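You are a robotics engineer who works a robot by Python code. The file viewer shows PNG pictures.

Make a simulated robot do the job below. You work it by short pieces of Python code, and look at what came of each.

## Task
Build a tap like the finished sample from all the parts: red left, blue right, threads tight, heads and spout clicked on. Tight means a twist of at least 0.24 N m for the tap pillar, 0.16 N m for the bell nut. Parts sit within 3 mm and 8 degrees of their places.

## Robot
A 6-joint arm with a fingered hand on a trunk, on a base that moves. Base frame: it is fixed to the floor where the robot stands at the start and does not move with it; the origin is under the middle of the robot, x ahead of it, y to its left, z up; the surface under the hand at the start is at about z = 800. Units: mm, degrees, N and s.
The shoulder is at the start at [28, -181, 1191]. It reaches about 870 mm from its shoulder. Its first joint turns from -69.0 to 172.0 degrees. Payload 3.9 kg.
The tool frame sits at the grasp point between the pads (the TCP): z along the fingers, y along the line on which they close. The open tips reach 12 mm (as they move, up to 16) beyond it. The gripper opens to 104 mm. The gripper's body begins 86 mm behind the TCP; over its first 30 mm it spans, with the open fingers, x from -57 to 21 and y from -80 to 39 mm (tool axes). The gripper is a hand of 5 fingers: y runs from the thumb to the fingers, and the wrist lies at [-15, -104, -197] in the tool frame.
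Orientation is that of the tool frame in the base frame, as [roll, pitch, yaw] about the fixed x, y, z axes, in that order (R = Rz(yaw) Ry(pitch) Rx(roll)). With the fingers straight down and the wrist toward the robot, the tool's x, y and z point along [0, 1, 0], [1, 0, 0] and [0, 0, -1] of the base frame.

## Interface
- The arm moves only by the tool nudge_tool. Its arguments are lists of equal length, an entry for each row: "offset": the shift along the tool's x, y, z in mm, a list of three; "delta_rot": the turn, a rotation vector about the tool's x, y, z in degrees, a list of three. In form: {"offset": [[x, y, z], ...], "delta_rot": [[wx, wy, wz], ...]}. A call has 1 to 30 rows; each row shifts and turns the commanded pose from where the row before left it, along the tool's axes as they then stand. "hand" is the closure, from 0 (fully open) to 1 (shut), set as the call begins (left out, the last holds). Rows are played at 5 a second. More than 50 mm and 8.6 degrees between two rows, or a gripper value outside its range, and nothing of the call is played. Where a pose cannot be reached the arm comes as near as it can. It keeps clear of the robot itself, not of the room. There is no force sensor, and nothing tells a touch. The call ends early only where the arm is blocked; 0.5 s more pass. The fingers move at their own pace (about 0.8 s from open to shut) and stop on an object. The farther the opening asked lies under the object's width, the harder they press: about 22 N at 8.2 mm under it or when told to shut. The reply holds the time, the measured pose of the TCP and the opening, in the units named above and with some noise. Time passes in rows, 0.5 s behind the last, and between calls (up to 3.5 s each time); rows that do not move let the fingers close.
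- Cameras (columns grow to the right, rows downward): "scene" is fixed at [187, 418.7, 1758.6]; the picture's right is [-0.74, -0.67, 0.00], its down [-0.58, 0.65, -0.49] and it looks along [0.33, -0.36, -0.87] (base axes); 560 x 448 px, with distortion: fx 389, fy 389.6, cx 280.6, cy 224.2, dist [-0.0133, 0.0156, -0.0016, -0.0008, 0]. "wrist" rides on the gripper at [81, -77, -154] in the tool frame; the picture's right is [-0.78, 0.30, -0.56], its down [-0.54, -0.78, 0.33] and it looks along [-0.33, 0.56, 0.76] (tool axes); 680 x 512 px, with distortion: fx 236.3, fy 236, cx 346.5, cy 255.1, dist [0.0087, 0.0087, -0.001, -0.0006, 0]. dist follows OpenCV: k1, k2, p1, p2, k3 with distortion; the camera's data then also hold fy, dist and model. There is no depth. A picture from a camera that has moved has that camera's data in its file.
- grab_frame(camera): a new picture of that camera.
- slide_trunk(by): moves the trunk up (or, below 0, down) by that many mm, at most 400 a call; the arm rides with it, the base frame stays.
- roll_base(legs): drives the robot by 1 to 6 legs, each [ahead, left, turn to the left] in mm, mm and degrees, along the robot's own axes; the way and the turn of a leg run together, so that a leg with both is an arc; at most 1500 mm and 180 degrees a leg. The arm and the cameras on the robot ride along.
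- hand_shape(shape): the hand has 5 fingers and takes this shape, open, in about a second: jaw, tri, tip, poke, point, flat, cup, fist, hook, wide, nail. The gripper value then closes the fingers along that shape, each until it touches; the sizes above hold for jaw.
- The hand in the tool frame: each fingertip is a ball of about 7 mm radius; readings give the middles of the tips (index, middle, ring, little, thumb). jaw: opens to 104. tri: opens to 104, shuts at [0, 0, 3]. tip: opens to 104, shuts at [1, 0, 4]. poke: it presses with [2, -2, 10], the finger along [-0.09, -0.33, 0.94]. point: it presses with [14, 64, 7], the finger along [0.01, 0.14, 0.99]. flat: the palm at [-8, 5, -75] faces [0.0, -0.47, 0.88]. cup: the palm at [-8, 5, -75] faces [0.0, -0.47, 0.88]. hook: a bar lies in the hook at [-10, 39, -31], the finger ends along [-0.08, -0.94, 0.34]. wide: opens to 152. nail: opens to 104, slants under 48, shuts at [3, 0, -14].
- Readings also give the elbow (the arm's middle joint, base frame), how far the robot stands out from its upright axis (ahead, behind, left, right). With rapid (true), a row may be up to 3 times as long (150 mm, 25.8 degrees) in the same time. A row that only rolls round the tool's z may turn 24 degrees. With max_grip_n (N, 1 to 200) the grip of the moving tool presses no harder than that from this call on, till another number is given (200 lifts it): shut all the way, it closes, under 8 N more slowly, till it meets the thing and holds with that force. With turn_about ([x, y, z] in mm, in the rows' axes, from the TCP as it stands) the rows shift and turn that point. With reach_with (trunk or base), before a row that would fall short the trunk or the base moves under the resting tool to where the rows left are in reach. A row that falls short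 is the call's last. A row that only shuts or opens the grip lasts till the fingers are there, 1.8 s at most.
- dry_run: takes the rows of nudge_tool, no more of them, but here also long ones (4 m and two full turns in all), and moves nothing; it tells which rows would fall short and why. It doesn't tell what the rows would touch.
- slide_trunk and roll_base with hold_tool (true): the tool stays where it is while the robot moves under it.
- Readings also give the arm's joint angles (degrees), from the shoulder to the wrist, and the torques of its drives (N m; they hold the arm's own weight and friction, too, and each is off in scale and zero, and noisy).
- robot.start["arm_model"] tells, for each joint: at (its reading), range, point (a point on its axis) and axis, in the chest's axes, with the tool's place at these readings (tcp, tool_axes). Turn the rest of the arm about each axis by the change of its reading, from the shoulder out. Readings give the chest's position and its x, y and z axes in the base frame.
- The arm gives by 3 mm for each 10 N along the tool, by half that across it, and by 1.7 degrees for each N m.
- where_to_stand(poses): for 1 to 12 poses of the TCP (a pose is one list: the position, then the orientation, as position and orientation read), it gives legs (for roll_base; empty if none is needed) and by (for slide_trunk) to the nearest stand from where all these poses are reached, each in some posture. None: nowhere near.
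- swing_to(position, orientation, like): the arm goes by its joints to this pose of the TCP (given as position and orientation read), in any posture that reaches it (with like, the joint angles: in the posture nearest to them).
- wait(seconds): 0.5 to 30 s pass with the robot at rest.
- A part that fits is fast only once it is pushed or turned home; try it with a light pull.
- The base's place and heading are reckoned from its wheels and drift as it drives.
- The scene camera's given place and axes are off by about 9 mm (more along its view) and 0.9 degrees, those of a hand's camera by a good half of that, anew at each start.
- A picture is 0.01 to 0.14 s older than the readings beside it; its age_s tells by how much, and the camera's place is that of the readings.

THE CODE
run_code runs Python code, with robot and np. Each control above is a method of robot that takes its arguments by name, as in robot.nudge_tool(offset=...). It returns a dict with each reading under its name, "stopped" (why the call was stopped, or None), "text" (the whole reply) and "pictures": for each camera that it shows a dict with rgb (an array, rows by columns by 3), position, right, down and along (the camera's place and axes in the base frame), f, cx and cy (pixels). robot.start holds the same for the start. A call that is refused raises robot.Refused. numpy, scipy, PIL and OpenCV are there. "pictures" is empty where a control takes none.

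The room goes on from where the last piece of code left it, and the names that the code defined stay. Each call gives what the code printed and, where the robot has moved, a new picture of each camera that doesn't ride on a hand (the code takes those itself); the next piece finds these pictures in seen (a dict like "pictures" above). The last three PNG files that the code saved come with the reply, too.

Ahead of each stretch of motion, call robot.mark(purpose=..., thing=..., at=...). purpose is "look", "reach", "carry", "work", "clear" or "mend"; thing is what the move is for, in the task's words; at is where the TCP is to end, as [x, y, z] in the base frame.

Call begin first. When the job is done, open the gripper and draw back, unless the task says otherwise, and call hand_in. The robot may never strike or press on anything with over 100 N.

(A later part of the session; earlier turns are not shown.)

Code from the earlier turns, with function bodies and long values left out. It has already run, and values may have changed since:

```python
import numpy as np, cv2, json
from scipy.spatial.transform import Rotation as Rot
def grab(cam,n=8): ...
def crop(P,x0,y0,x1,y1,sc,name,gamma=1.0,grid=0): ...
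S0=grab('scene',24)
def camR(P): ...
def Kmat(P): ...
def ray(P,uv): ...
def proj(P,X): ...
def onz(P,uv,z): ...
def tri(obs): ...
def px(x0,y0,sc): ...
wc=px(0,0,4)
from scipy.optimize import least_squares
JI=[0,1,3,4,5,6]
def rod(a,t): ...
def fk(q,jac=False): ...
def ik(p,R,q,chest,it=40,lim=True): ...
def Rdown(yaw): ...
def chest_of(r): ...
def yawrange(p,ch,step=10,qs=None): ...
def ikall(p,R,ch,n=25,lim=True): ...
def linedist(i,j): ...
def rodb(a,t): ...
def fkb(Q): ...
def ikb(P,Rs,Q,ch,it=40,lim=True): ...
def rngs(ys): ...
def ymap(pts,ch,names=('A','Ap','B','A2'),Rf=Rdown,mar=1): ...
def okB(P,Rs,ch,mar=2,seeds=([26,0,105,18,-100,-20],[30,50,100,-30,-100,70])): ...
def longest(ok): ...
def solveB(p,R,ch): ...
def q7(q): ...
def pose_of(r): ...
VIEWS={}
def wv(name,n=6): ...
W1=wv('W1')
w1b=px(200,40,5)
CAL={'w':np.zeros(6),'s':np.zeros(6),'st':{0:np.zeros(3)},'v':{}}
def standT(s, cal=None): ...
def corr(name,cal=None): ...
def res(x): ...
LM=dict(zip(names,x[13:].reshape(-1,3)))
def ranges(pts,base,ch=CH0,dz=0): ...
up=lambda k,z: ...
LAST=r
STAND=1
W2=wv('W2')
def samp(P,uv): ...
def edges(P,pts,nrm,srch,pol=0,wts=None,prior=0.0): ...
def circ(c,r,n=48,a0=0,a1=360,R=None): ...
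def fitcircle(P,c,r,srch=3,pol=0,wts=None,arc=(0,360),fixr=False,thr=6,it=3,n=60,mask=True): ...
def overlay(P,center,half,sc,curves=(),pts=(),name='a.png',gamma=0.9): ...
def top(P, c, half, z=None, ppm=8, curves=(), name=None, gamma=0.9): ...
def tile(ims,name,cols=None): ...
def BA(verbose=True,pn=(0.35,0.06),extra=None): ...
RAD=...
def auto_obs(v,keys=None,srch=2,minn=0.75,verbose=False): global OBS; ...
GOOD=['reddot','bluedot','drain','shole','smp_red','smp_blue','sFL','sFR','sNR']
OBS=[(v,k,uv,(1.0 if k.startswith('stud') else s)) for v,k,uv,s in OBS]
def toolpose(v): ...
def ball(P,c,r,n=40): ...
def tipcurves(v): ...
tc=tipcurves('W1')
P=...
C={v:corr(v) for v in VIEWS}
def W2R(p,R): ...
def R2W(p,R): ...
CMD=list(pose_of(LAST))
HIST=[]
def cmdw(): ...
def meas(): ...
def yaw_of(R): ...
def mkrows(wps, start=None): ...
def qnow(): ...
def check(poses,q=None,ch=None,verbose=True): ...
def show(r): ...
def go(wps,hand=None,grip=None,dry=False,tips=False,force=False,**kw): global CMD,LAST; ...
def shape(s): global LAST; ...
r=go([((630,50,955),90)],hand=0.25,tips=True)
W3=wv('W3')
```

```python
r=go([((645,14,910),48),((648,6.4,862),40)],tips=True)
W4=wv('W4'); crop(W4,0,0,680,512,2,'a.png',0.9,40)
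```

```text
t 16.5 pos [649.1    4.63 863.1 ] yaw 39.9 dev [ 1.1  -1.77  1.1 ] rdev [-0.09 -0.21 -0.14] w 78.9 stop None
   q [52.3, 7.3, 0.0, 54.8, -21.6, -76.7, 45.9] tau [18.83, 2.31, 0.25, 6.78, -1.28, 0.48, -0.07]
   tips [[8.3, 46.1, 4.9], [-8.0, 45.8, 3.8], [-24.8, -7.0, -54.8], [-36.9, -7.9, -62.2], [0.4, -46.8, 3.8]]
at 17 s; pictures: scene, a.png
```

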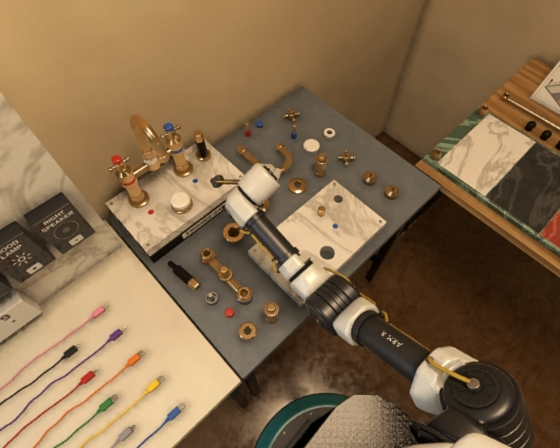

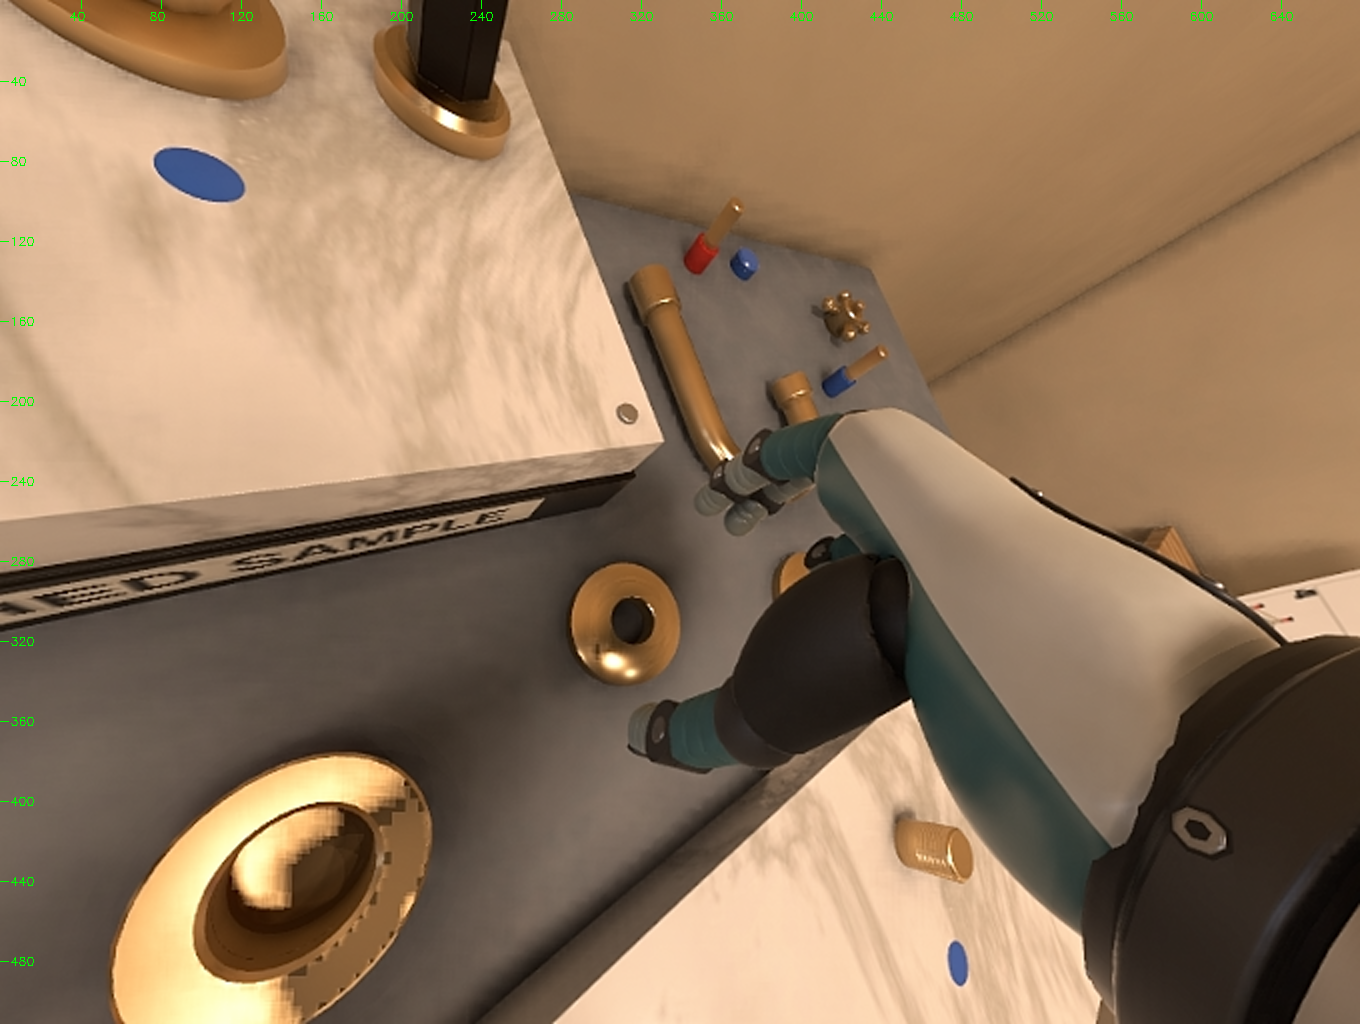

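```python
HANDMASK=np.zeros((512,680),np.uint8)
cv2.fillPoly(HANDMASK,[np.array([(405,210),(450,200),(680,312),(680,512),(535,512),(452,352),(380,390),(356,375),(360,335),(385,292),(415,275),(404,245)])],1)
w=px(0,0,2)
for v,d in {'W3':{'smp_sNL':w(206,129),'smp_sFL':w(454,60),'cFL':w(322,695),'cFR':w(846,946),'ros1':w(639,645),'flange':w(443,574),'plug':w(897,745)},
            'W4':{'smp_sNR':w(627,413),'smp_cNR':w(664,441),'ros1':w(634,620),'bluecap':w(747,260),'redstem':w(737,205),'bluestem':w(882,352)}}.items():
    for k,uv in d.items(): OBS.append((v,k,uv,0.6))
BA(False)
for v in ('W3','W4'): print(auto_obs(v,srch=3,verbose=True))
so=BA()
print(CAL['v'])
for v in VIEWS:
    if v!='S0': P=VIEWS[v];print(P['R'].T@(P['position']-P['tcp']))
C={v:corr(v) for v in VIEWS}
print('table',tri([(C['W0'],wc(947,526)),(C['W1'],w1b(402,618)),(C['W3'],w(676,583)),(C['W4'],w(605,504))]))
for k in ('ros1','ros2','flange','pil1','plug'):print(k,LM[k])
for v in ('W0','W1','W3','W4'):
    f=fitcircle(C[v],LM['ros1'],10.5,pol=1); g=fitcircle(C[v],LM['ros1']-[0,0,5],28); print(v,f['c'],f['r'],f['rms'],g['c'],g['r'],g['rms'])
overlay(C['W4'],LM['ros1'],40,14,[circ(f['c'],f['r']),circ(g['c'],g['r'])])
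```

```text
W3 smp_red [ 0.56 -0.4   0.  ] 7.87 0.1 1.0
W3 smp_blue [ 0.36 -0.35  0.  ] 7.71 0.1 1.0
['smp_red', 'smp_blue']
W4 bluedot [-2.01 -2.27  0.  ] 7.93 0.08 1.0
W4 smp_blue [-1.12 -0.91  0.  ] 7.88 0.14 1.0
['bluedot', 'smp_blue']
w [ 0.54 -0.63  4.75  0.15 -0.23 -0.06] [2.1  1.31 2.81 0.08 0.08 0.11]
s [ -2.36 -15.04 -11.28   0.05  -0.16  -0.73] [3.05 3.4  3.71 0.16 0.15 0.13]
st {1: array([ -3.3 , -10.72,  -0.14])} cost 63.8 140
reddot [445.    76.45 833.36] [0.86 0.88 3.8 ]
studL [499.6   73.28 860.19] [0.98 1.05 3.89]
studR [490.25 -76.25 860.19] [0.86 1.1  3.89]
drain [400.04   4.01 833.36] [0.72 0.78 3.8 ]
shole [ 485.43 -149.48  833.35] [0.51 0.55 3.8 ]
spacing 149.81785319176336
{'W0': array([ 0.17, -0.22, -0.04, -0.  ,  0.03,  0.06]), 'W1': array([-0.23,  0.05, -0.03,  0.01, -0.05, -0.06]), 'W2': array([ 0.23, -0.2 , -0.11,  0.01,  0.05,  0.04]), 'W3': array([ 0.04,  0.27,  0.12, -0.01,  0.01, -0.1 ]), 'W4': array([-0.19,  0.09,  0.09, -0.01, -0.05,  0.06])}
[  81.17  -78.64 -154.79]
[  79.89  -77.88 -154.93]
[  80.54  -77.34 -154.16]
[  80.34  -77.26 -154.49]
[  81.29  -76.74 -154.33]
table (array([707.96,  -8.07, 806.68]), [array([-0.5,  0.3]), array([ 0.1, -0.1]), array([0.7, 0. ]), array([-0.5, -0.1])])
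ros1 [649.09   6.85 815.83]
ros2 [ 612.88 -118.03  816.2 ]
flange [627.42 131.33 833.8 ]
pil1 [ 596.75 -201.08  888.03]
plug [ 682.39 -263.46  812.63]
W0 [648.59   6.84 815.83] 10.717356807349189 0.12327683082143376 [649.76   7.27 810.83] 28.150792226761673 0.21180226161108223
W1 [648.75   6.5  815.83] 10.799513320113586 0.18932579627421525 [649.3    7.32 810.83] 27.84375420465998 0.20285672731045468
W3 [648.86   7.69 815.83] 10.882366112085283 0.14488247192333437 [649.28   7.21 810.83] 27.942930099464203 0.14637971902928865
W4 [649.45   7.34 815.83] 10.966440277539556 0.21078844953761022 [649.49   6.69 810.83] 28.050791812059785 0.12321455472485207
at 17 s; pictures: a.png
```

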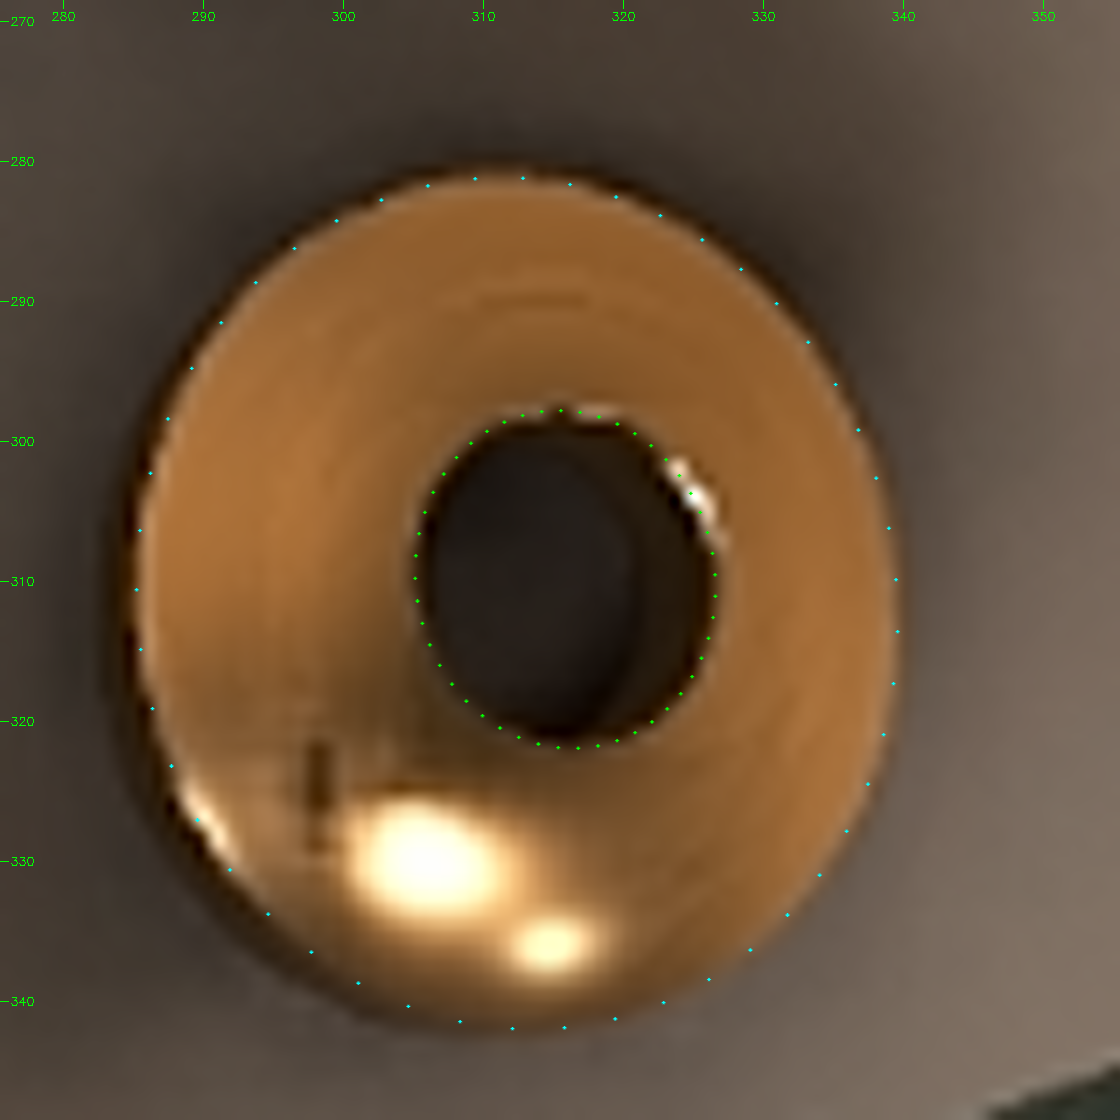

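```python
def mount():
    vs=[P for P in VIEWS.values() if P['stand']>=0 and 'R' in P]
    t=np.mean([P['R'].T@(P['position']-P['tcp']) for P in vs],0); R=Rot.from_matrix([P['R'].T@camR(P) for P in vs]).mean().as_matrix(); return t,R
def tool_from_cam(P):
    t,Rm=mount(); R=Rot.from_matrix(camR(P)).as_matrix()@Rm.T; return P['position']-R@t,R
def best_tool(P):
    p1,R1=tool_from_cam(P); return (p1+P['tcp'])/2,Rot.from_matrix([R1,P['R']]).mean().as_matrix()
def sync(P,g=1.0):
    p,R=best_tool(P); d=p-CMD[0]; rv=Rot.from_matrix(R@CMD[1].T).as_rotvec(); print('sync',d,np.degrees(rv))
    CMD[0]=CMD[0]+g*d; CMD[1]=Rot.from_rotvec(g*rv).as_matrix()@CMD[1]
print(tool_from_cam(W4)[0],W4['tcp'])
sync(W4)
def H(wd): return float(np.clip(1-wd/105.2,0,1))
r=go([((649.3,7.1,828),40,12),((649.3,7.1,817),40,4)],hand=H(67),tips=True)
W5=wv('W5'); print(R2W(*tool_from_cam(W5))[0]); crop(W5,260,200,440,400,6,'a.png',0.7,20)
```

```text
[651.15  16.78 862.88] [650.   17.  863.1]
sync [ 1.68 -1.87  0.99] [-0.09 -0.22 -0.13]
t 18.2 pos [648.95   8.9  816.9 ] yaw 40.1 dev [-0.35  1.8  -0.1 ] rdev [-0.14  0.01  0.06] w 66.5 stop None
   q [51.2, 6.7, 0.0, 48.0, -22.8, -69.8, 49.3] tau [18.73, 2.35, 0.25, 6.66, -1.34, 0.51, 0.0]
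   tips [[9.8, 40.2, 4.3], [-7.8, 39.8, 3.4], [-24.8, -7.0, -54.8], [-35.4, -8.0, -61.9], [-0.1, -40.6, 3.1]]
[650.02   9.15 817.09]
at 18 s; pictures: scene, a.png
```

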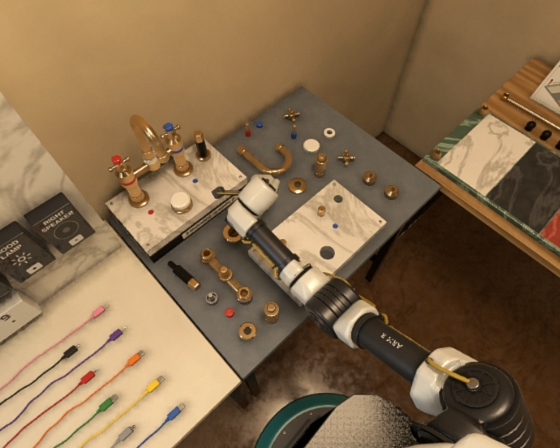

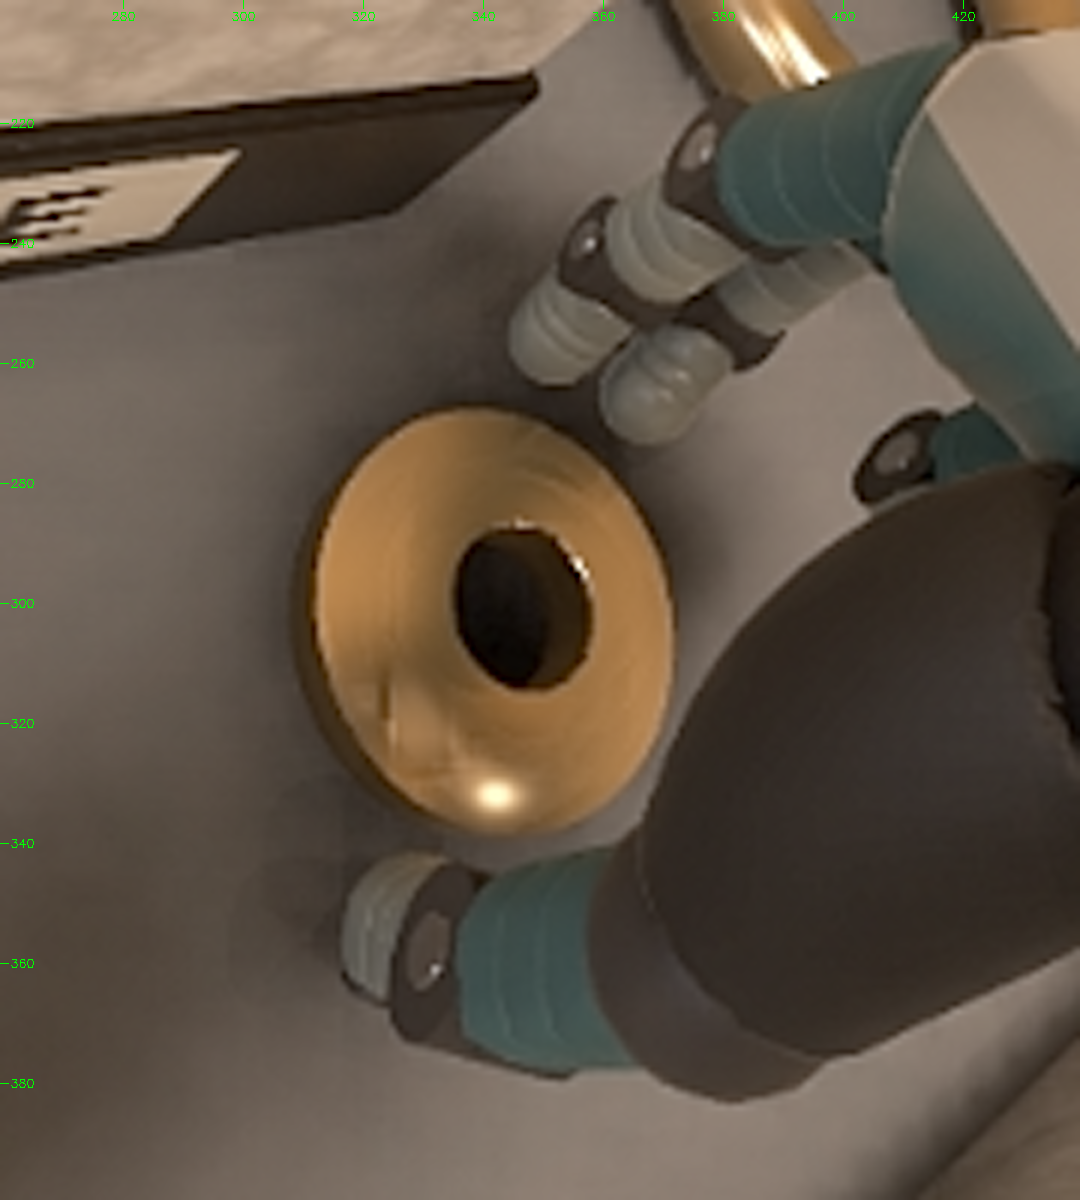

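```python
r=go([((649.2,5.4,813),40,2)],tips=True)
W6=wv('W6'); print(R2W(*tool_from_cam(W6))[0]); crop(W6,260,200,440,400,6,'a.png',0.7,20)
```

```text
t 19.1 pos [647.84   8.   812.8 ] yaw 40.1 dev [-1.36  2.6  -0.2 ] rdev [-0.06  0.08  0.06] w 66.5 stop None
   q [51.1, 6.9, 0.0, 47.4, -22.7, -69.2, 49.5] tau [18.95, 3.3, 0.3, 6.45, -1.22, 0.6, -0.01]
   tips [[9.8, 40.2, 4.3], [-7.8, 39.8, 3.4], [-24.8, -7.0, -54.8], [-35.4, -8.0, -61.9], [-0.1, -40.6, 3.1]]
[648.21   7.56 812.34]
at 19 s; pictures: scene, a.png
```

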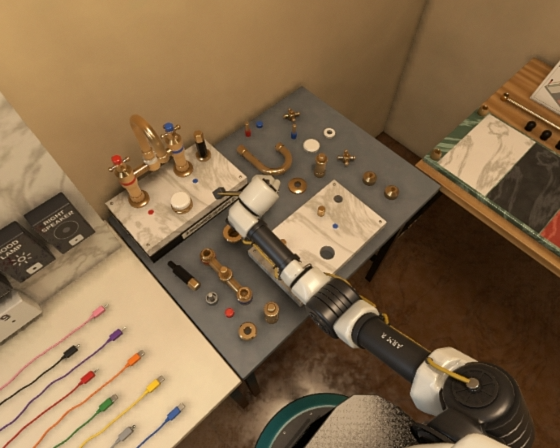

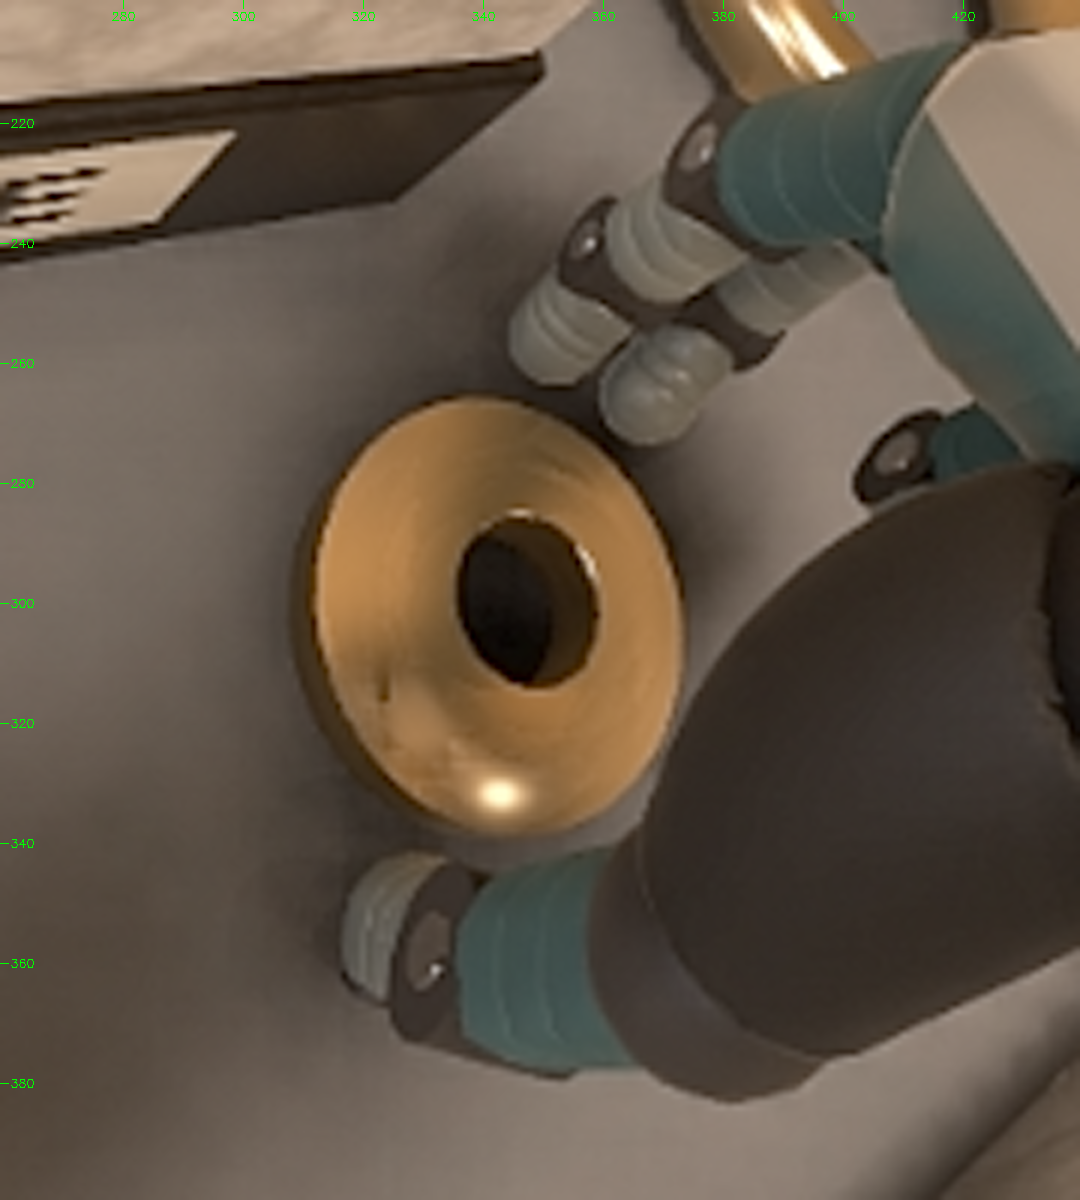

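```python
r=go([((649.8,5.0,810),40,1.5)],tips=True)
W7=wv('W7'); print(R2W(*tool_from_cam(W7))[0]); crop(W7,260,200,440,400,6,'a.png',0.7,20)
```

```text
t 20.2 pos [650.74   6.1  812.  ] yaw 40.1 dev [0.94 1.1  2.  ] rdev [-0.15 -0.13  0.06] w 66.8 stop None
   q [51.5, 6.9, 0.0, 46.1, -23.1, -68.2, 49.9] tau [17.32, 2.0, 0.34, 5.32, -0.88, 0.46, 0.01]
   tips [[9.8, 40.2, 4.3], [-8.5, 38.8, 4.3], [-24.8, -7.0, -54.8], [-35.4, -8.0, -61.9], [-0.1, -40.6, 3.1]]
[651.79   6.98 812.25]
at 20 s; pictures: scene, a.png
```

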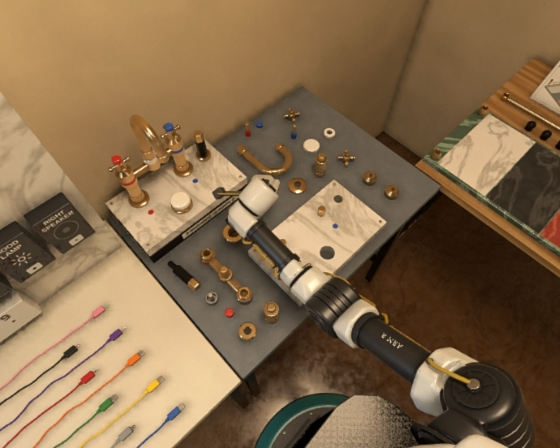

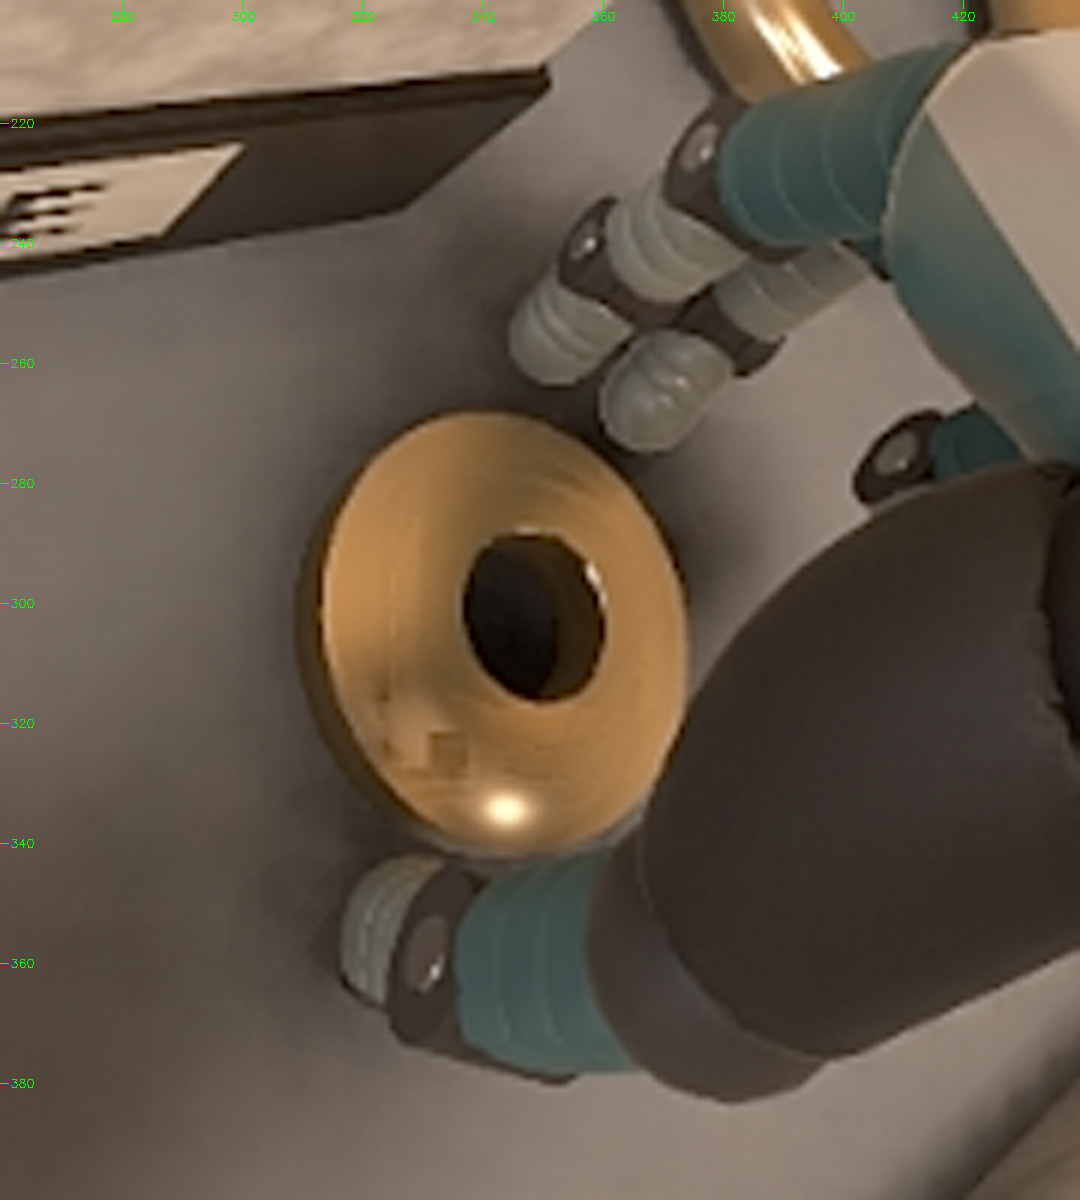

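```python
r=go([((649.5,5.4,811),40,2),(None,4)],hand=1,grip=12,tips=True)
W8=wv('W8'); a=crop(W8,260,200,440,400,4,None,0.7,20)
robot.mark(purpose='carry',thing='base ring for the left pillar',at=[500,84,840])
r=go([((649.5,5.4,835),40,8),((640,10,875),45,20)],tips=True)
W9=wv('W9'); tile([a,crop(W9,260,200,440,400,4,None,0.7,20)],'a.png')
```

```text
t 21.8 pos [649.64   6.5  810.9 ] yaw 40.1 dev [ 0.14  1.1  -0.1 ] rdev [-0.15 -0.13  0.06] w 46.4 stop None
   q [51.1, 6.9, 0.0, 47.0, -23.0, -68.6, 49.7] tau [16.64, 2.04, 0.26, 5.6, -0.71, 0.16, -0.05]
   tips [[8.6, 29.5, 3.9], [-8.9, 29.2, 4.0], [-24.8, -6.4, -57.9], [-35.7, -8.5, -63.8], [0.2, -34.1, 3.1]]
t 24.2 pos [638.25  11.33 876.7 ] yaw 44.9 dev [-1.75  1.33  1.7 ] rdev [ 0.21 -0.07 -0.14] w 45.4 stop None
   q [50.2, 7.8, 0.0, 61.7, -18.2, -79.6, 39.8] tau [19.69, 3.44, 0.24, 6.68, -1.28, 0.69, -0.03]
   tips [[8.6, 28.2, 4.1], [-9.5, 28.6, 4.5], [-24.5, -5.1, -66.1], [-36.4, -5.8, -71.6], [0.2, -34.1, 3.1]]
at 24 s; pictures: scene, a.png
```

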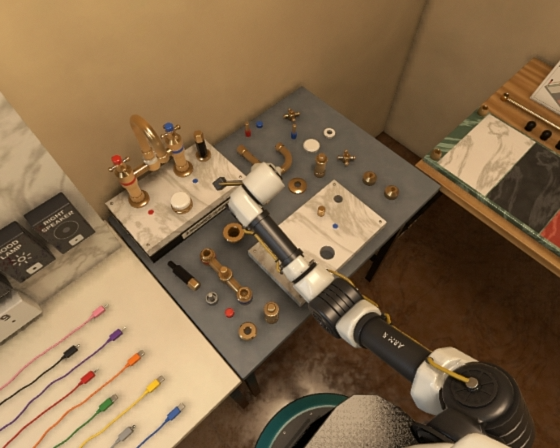

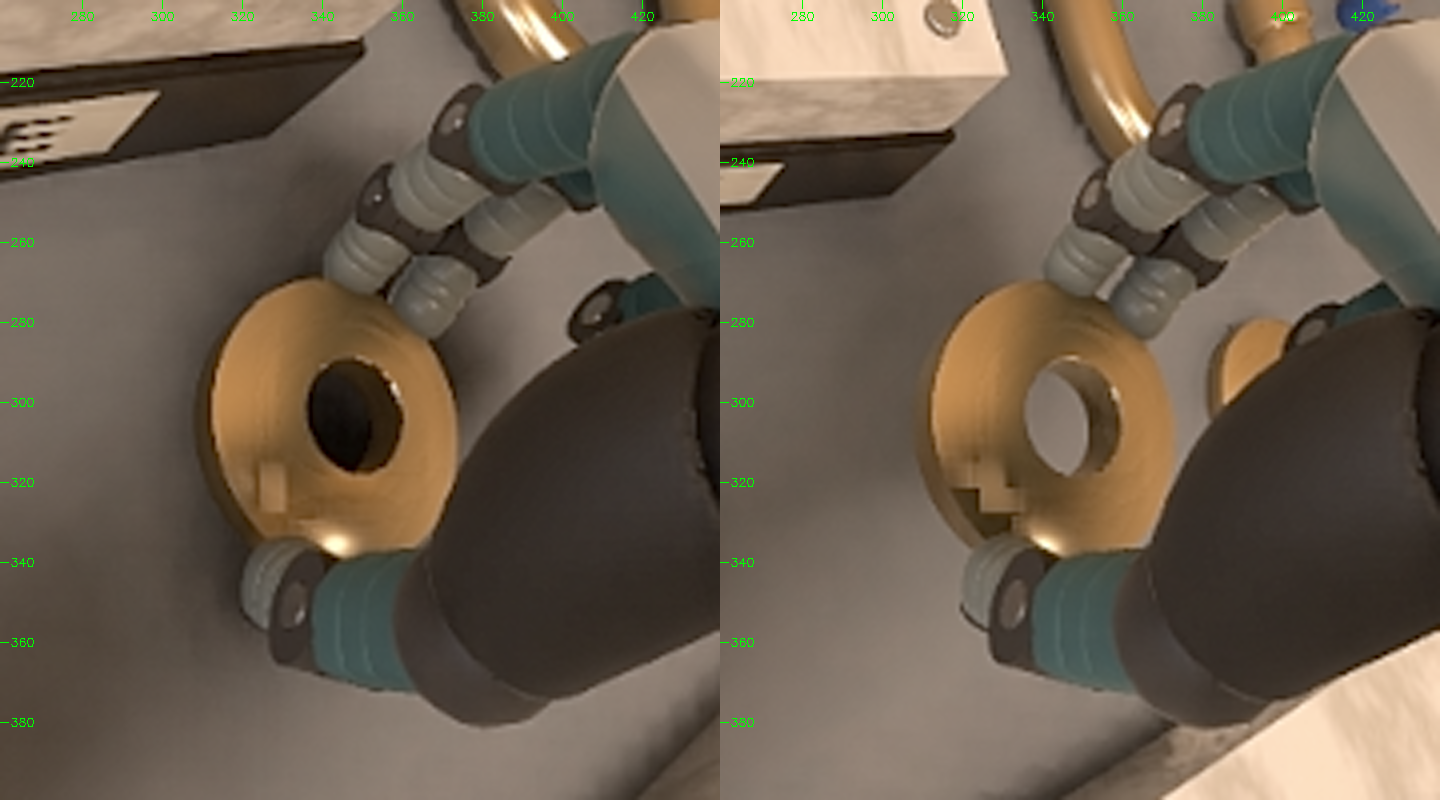

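```python
ZT=800.7
for v,uv in [('W0',wc(947,526)),('W1',w1b(402,618)),('W3',w(676,583)),('W4',w(605,504))]: OBS.append((v,'tab',uv,0.5))
LM['tab']=np.array([708,-8,806.7])
for v in ('W5','W7','W9'): print(auto_obs(v,srch=3,verbose=True))
EXTRA=lambda cal,X,ix: np.array([(X[ix['tab'],2]-ZT)/0.6])
so=BA(extra=EXTRA)
def handmask(P):
    m=HANDMASK.copy()
    if P['stand']<0: return None
    p,R=P['tw']; tips=np.array(P['read']['fingertips']); uv=proj(P,p+tips@R.T)
    ii=lambda a:tuple(np.round(a).astype(int).tolist())
    for k,base,wd in ((0,(385,228),9),(1,(400,245),9),(4,(365,355),13)):
        if k==1 and P['read']['shape'] in('tip','nail'): continue
        cv2.line(m,ii(uv[k]),base,1,2*wd); cv2.line(m,base,(420,225) if k<2 else (400,345),1,2*wd+4)
    return m
def cv_(v):
    P=corr(v)
    if P['stand']>=0:
        Q=VIEWS[v]; p,R=tool_from_cam(Q); 
        # tool pose tied to the corrected camera through the calibrated mount
        t,Rm=mount(); d=CAL['w']; tc=t+Rm@d[:3]; Rc=Rm@Rot.from_rotvec(np.radians(d[3:])).as_matrix()
        Rt=camR(P)@Rc.T; P['tw']=(P['position']-Rt@tc,Rt)
        P['mask']=handmask(P) if 'read' in P else HANDMASK
    else: P['mask']=None
    return P
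def lathe_pts(P,model,c,R,n=40):
    cam=R.T@(P['position']-c); az=np.degrees(np.arctan2(cam[1],cam[0])); dist=np.hypot(cam[0],cam[1]); out=[]
    for f in model:
        if f[0]=='c':
            _,r,z,a0,a1=f[:5]; m=max(6,int(n*(a1-a0)/360)); a=np.radians(az+np.linspace(a0,a1,m,endpoint=a1-a0<360))
            X=np.c_[r*np.cos(a),r*np.sin(a),z+0*a]; T=np.c_[-np.sin(a),np.cos(a),0*a]; O=np.c_[np.cos(a),np.sin(a),0*a]
        else:
            _,r,z0,z1,sides=f[:5]; Xs=[];Os=[]
            for sg in sides:
                a=np.radians(az)+sg*np.arccos(min(r/dist,1)); z=np.linspace(z0,z1,max(4,int((z1-z0)/2)))
                Xs.append(np.c_[r*np.cos(a)+0*z,r*np.sin(a)+0*z,z]);Os.append(np.tile([np.cos(a),np.sin(a),0],(len(z),1)))
            X=np.concatenate(Xs);O=np.concatenate(Os);T=np.tile([0,0,1.],(len(X),1))
        out.append((X,T,O,f[5] if len(f)>5 else None))
    return out
def fitlathe(Ps,model,c,R=None,sig=(10,10,3,3),srch=(3,2,1.25,1.25),thr=4,show=None,half=45,sc=8,verbose=True):
    c0=np.array(c,float);R0=np.eye(3) if R is None else R; x=np.zeros(5); sg=np.array([sig[0],sig[1],sig[2],sig[3],sig[3]],float)
    pose=lambda x:(c0+x[:3],Rot.from_rotvec(np.radians([x[3],x[4],0])).as_matrix()@R0)
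    for s in srch:
        c,R=pose(x); data=[]
        for P in Ps:
            for X,T,O,col in lathe_pts(P,model,c,R):
                Xw=c+X@R.T; uv=proj(P,Xw); tg=proj(P,Xw+0.1*T@R.T)-uv; ou=proj(P,Xw+0.1*O@R.T)-uv
                nr=np.c_[tg[:,1],-tg[:,0]];nr/=np.linalg.norm(nr,axis=1)[:,None]; nr*=np.where((ou*nr).sum(1)>=0,1,-1)[:,None]
                e,st=edges(P,uv,nr,s,0 if col is None else 1,None if col is None else np.array(col)/np.linalg.norm(col),prior=0.5); ok=st>thr
                if P.get('mask') is not None: ok&=P['mask'][np.clip(uv[:,1].astype(int),0,511),np.clip(uv[:,0].astype(int),0,679)]==0
                data.append((P,X[ok],e[ok],nr[ok]))
        def rs(x):
            c,R=pose(x); return np.concatenate([((proj(P,c+X@R.T)-e)*nr).sum(1) for P,X,e,nr in data if len(X)])
        def f(x):
            r=rs(x)/0.3; return np.r_[np.sign(r)*np.sqrt(np.log1p(r*r))*0.7,x/sg]
        so=least_squares(f,x); x=so.x
    c,R=pose(x); r=rs(x); sd=np.sqrt(np.diag(np.linalg.inv(so.jac.T@so.jac)))
    if verbose:
        print('fit c',c,'tilt',x[3:],'sd',sd,'rms %.2f inl %d/%d'%(np.median(np.abs(r))*1.48,(np.abs(r)<.5).sum(),len(r)))
    if show:
        zz=np.mean([f[2] for f in model])
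        tile([overlay(P,c+R@[0,0,zz],half,sc,[c+X@R.T for X,_,_,_ in lathe_pts(P,model,c,R)],name=None,gamma=0.8) for P in Ps],show,min(len(Ps),2))
    return c,R
def inhand(P,c,R):
    p,Rt=P['tw']; t=Rt.T@(c-p); a=Rt.T@R[:,2]; print('in hand',t,'axis',a.round(3),'tilt %.1f'%np.degrees(np.arccos(min(1,-a[2])))); return t,a
C={v:cv_(v) for v in VIEWS}
for v in ('W3','W4','W5','W6','W7'):
    f=fitcircle(C[v],LM['ros1'],10.8,pol=1); g=fitcircle(C[v],LM['ros1']-[0,0,5],28); print(v,f['c'],f['r'],g['c'],g['r'])
ROS=[('c',10.9,9.3,0,360),('c',28,4.5,0,360),('c',28,0,-70,70),('c',10.6,0,130,230)]
c,R=fitlathe([C['W8']],ROS,LM['ros1']-[0,0,9.3]); inhand(C['W8'],c,R)
p,Rt=C['W9']['tw']; t8=C['W8']['tw'][1].T@(c-C['W8']['tw'][0])
c,R=fitlathe([C['W9']],ROS,p+Rt@t8,show='a.png',sc=12); tH,aH=inhand(C['W9'],c,R)
```

```text
[]
[]
W9 bluedot [-1.88 -0.71  0.  ] 7.92 0.13 1.0
W9 smp_blue [-1.13 -0.43  0.  ] 7.91 0.1 1.0
['bluedot', 'smp_blue']
w [-2.8   1.09  8.87  0.12 -0.24 -0.02] [0.77 0.51 0.87 0.08 0.08 0.11]
s [ -3.08 -13.04  -6.93   0.01  -0.13  -0.7 ] [3.03 3.06 2.69 0.16 0.14 0.13]
st {1: array([ -2.9 , -10.71,  -0.12])} cost 75.0 150
reddot [445.01  76.78 827.8 ] [0.85 0.84 0.96]
studL [499.63  73.56 854.61] [0.98 1.02 1.3 ]
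studR [490.15 -75.99 854.61] [0.86 1.09 1.31]
drain [399.98   4.36 827.79] [0.71 0.76 0.96]
shole [ 485.25 -149.22  827.78] [0.5  0.53 0.96]
spacing 149.84177787209035
W3 [648.95   7.84 810.13] 10.886754361938168 [649.36   7.35 805.13] 27.955718852237794
W4 [649.52   7.55 810.13] 10.971057220062454 [649.56   6.9  805.13] 28.060535335665524
W5 [650.38   7.59 810.13] 10.953122434389337 [650.44   6.69 805.13] 28.229598947076347
W6 [649.45   8.23 810.13] 10.960919580113375 [649.43   7.36 805.13] 28.1641886257839
W7 [651.25   7.74 810.13] 11.01390223104904 [651.18   6.93 805.13] 28.24894917081729
fit c [646.65   7.51 800.51] tilt [-1.4  -0.76] sd [0.14 0.57 0.75 0.56 0.8 ] rms 0.23 inl 49/56
in hand [-0.84 -1.82 11.78] axis [ 0.01 -0.03 -1.  ] tilt 1.5
fit c [637.5   10.51 861.15] tilt [-1.72 -1.3 ] sd [0.2  0.79 1.07 0.72 1.06] rms 0.26 inl 37/39
in hand [-1.9  -0.73 14.36] axis [ 0.01 -0.04 -1.  ] tilt 2.2
at 24 s; pictures: a.png
```

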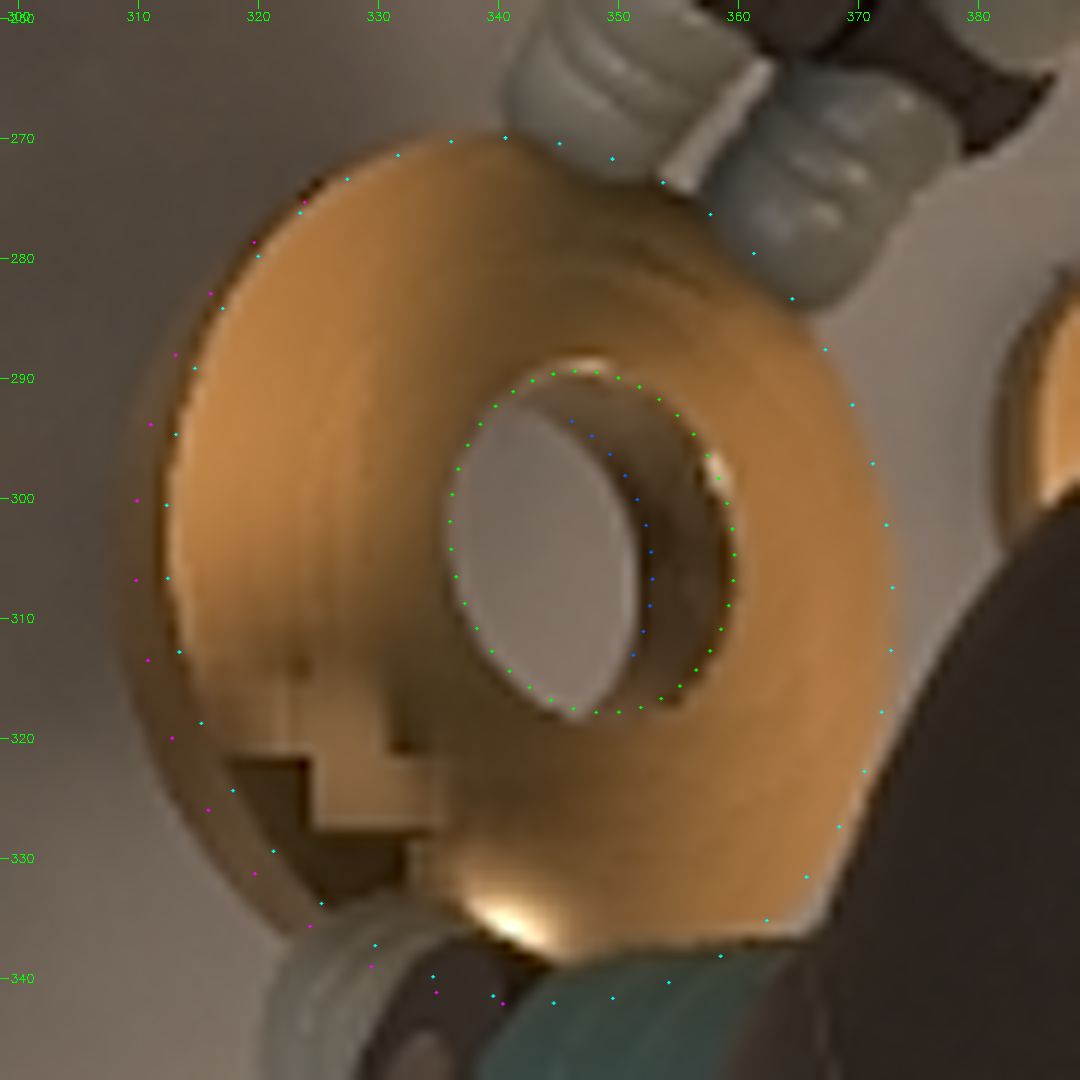

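```python
ROS=[('c',10.9,11,0,360),('c',28,6,0,360),('c',28,0,-70,70),('c',10.6,0,130,230)]
c,R=fitlathe([C['W9']],ROS,c-[0,0,1.5]); tH,aH=inhand(C['W9'],c,R)
def tcp_for(target,t,R): return np.array(target,float)-(Rdown(R) if np.isscalar(R) else R)@t
pt=tcp_for(LM['studL']+[0,0,50],tH,70); print(pt)
r=go([((590,35,912),55,35),(pt,70,25)])
wv('W10'); crop(VIEWS['W10'],0,0,680,512,2,'a.png',0.9,40)
```

```text
fit c [637.29  13.14 862.9 ] tilt [-1.17 -1.37] sd [0.12 0.45 0.62 0.48 0.68] rms 0.16 inl 57/59
in hand [-0.18 -2.75 12.61] axis [-0.   -0.03 -1.  ] tilt 1.8
[502.28  72.79 917.23]
t 26.0 pos [500.69  74.88 917.1 ] yaw 70.3 dev [-1.59  2.1  -0.13] rdev [0.22 0.03 0.28] w 15.0 stop None
   q [28.4, 9.8, 0.0, 112.3, -2.2, -101.7, 17.6] tau [13.7, 3.91, 0.32, 5.1, -0.67, 0.64, 0.01]
at 26 s; pictures: scene, a.png
```

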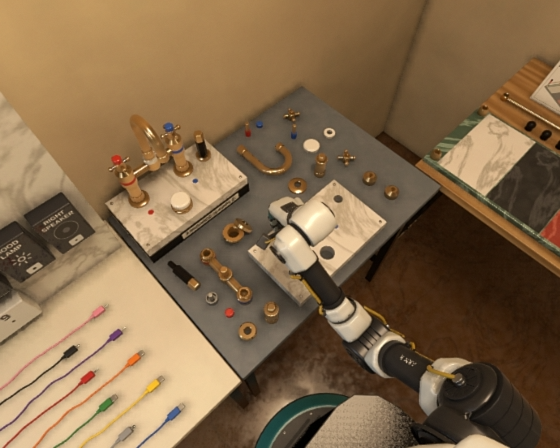

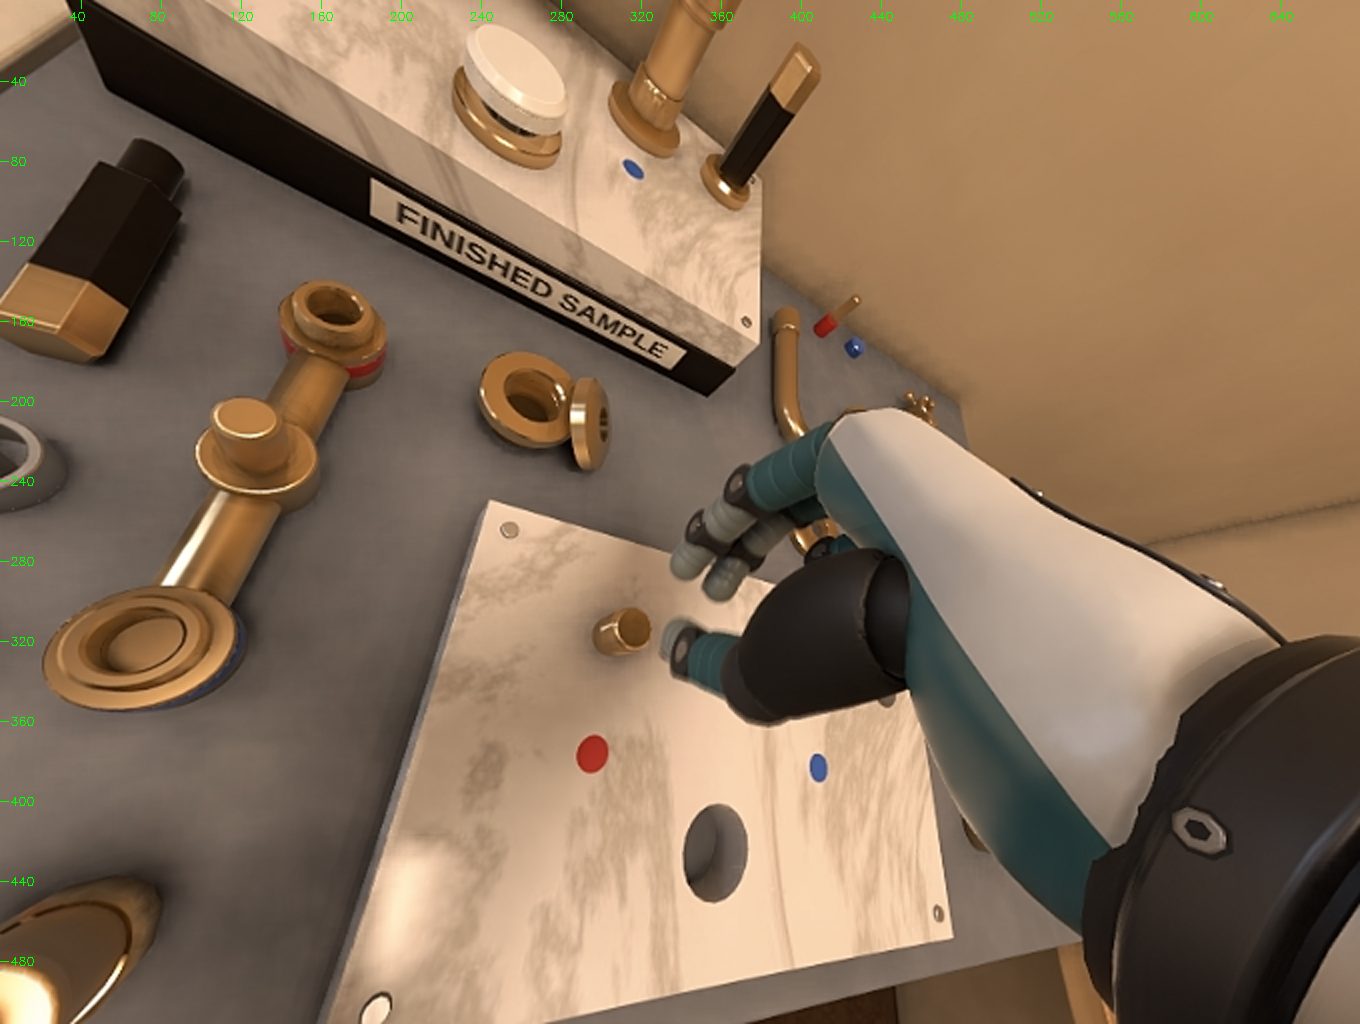

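```python
wv('W11'); S1=grab('scene',12); S1['stand']=-1; VIEWS['S1']=S1
tile([crop(VIEWS['W10'],220,150,340,270,6,None,0.8,20),crop(VIEWS['W11'],220,150,340,270,6,None,0.8,20)],'a.png')
tile([crop(S0,200,185,290,275,8,None,0.8,10),crop(S1,200,185,290,275,8,None,0.8,10)],'b.png')
crop(VIEWS['W11'],0,0,680,512,2,'c.png',0.9,40)
print(LAST['fingertips'])
```

```text
[[9.1, 13.7, 4.3], [-8.8, 13.1, 4.2], [-25.5, -7.4, -56.5], [-35.9, -9.0, -62.5], [0.5, -16.5, 2.6]]
at 26 s; pictures: a.png, b.png, c.png
```

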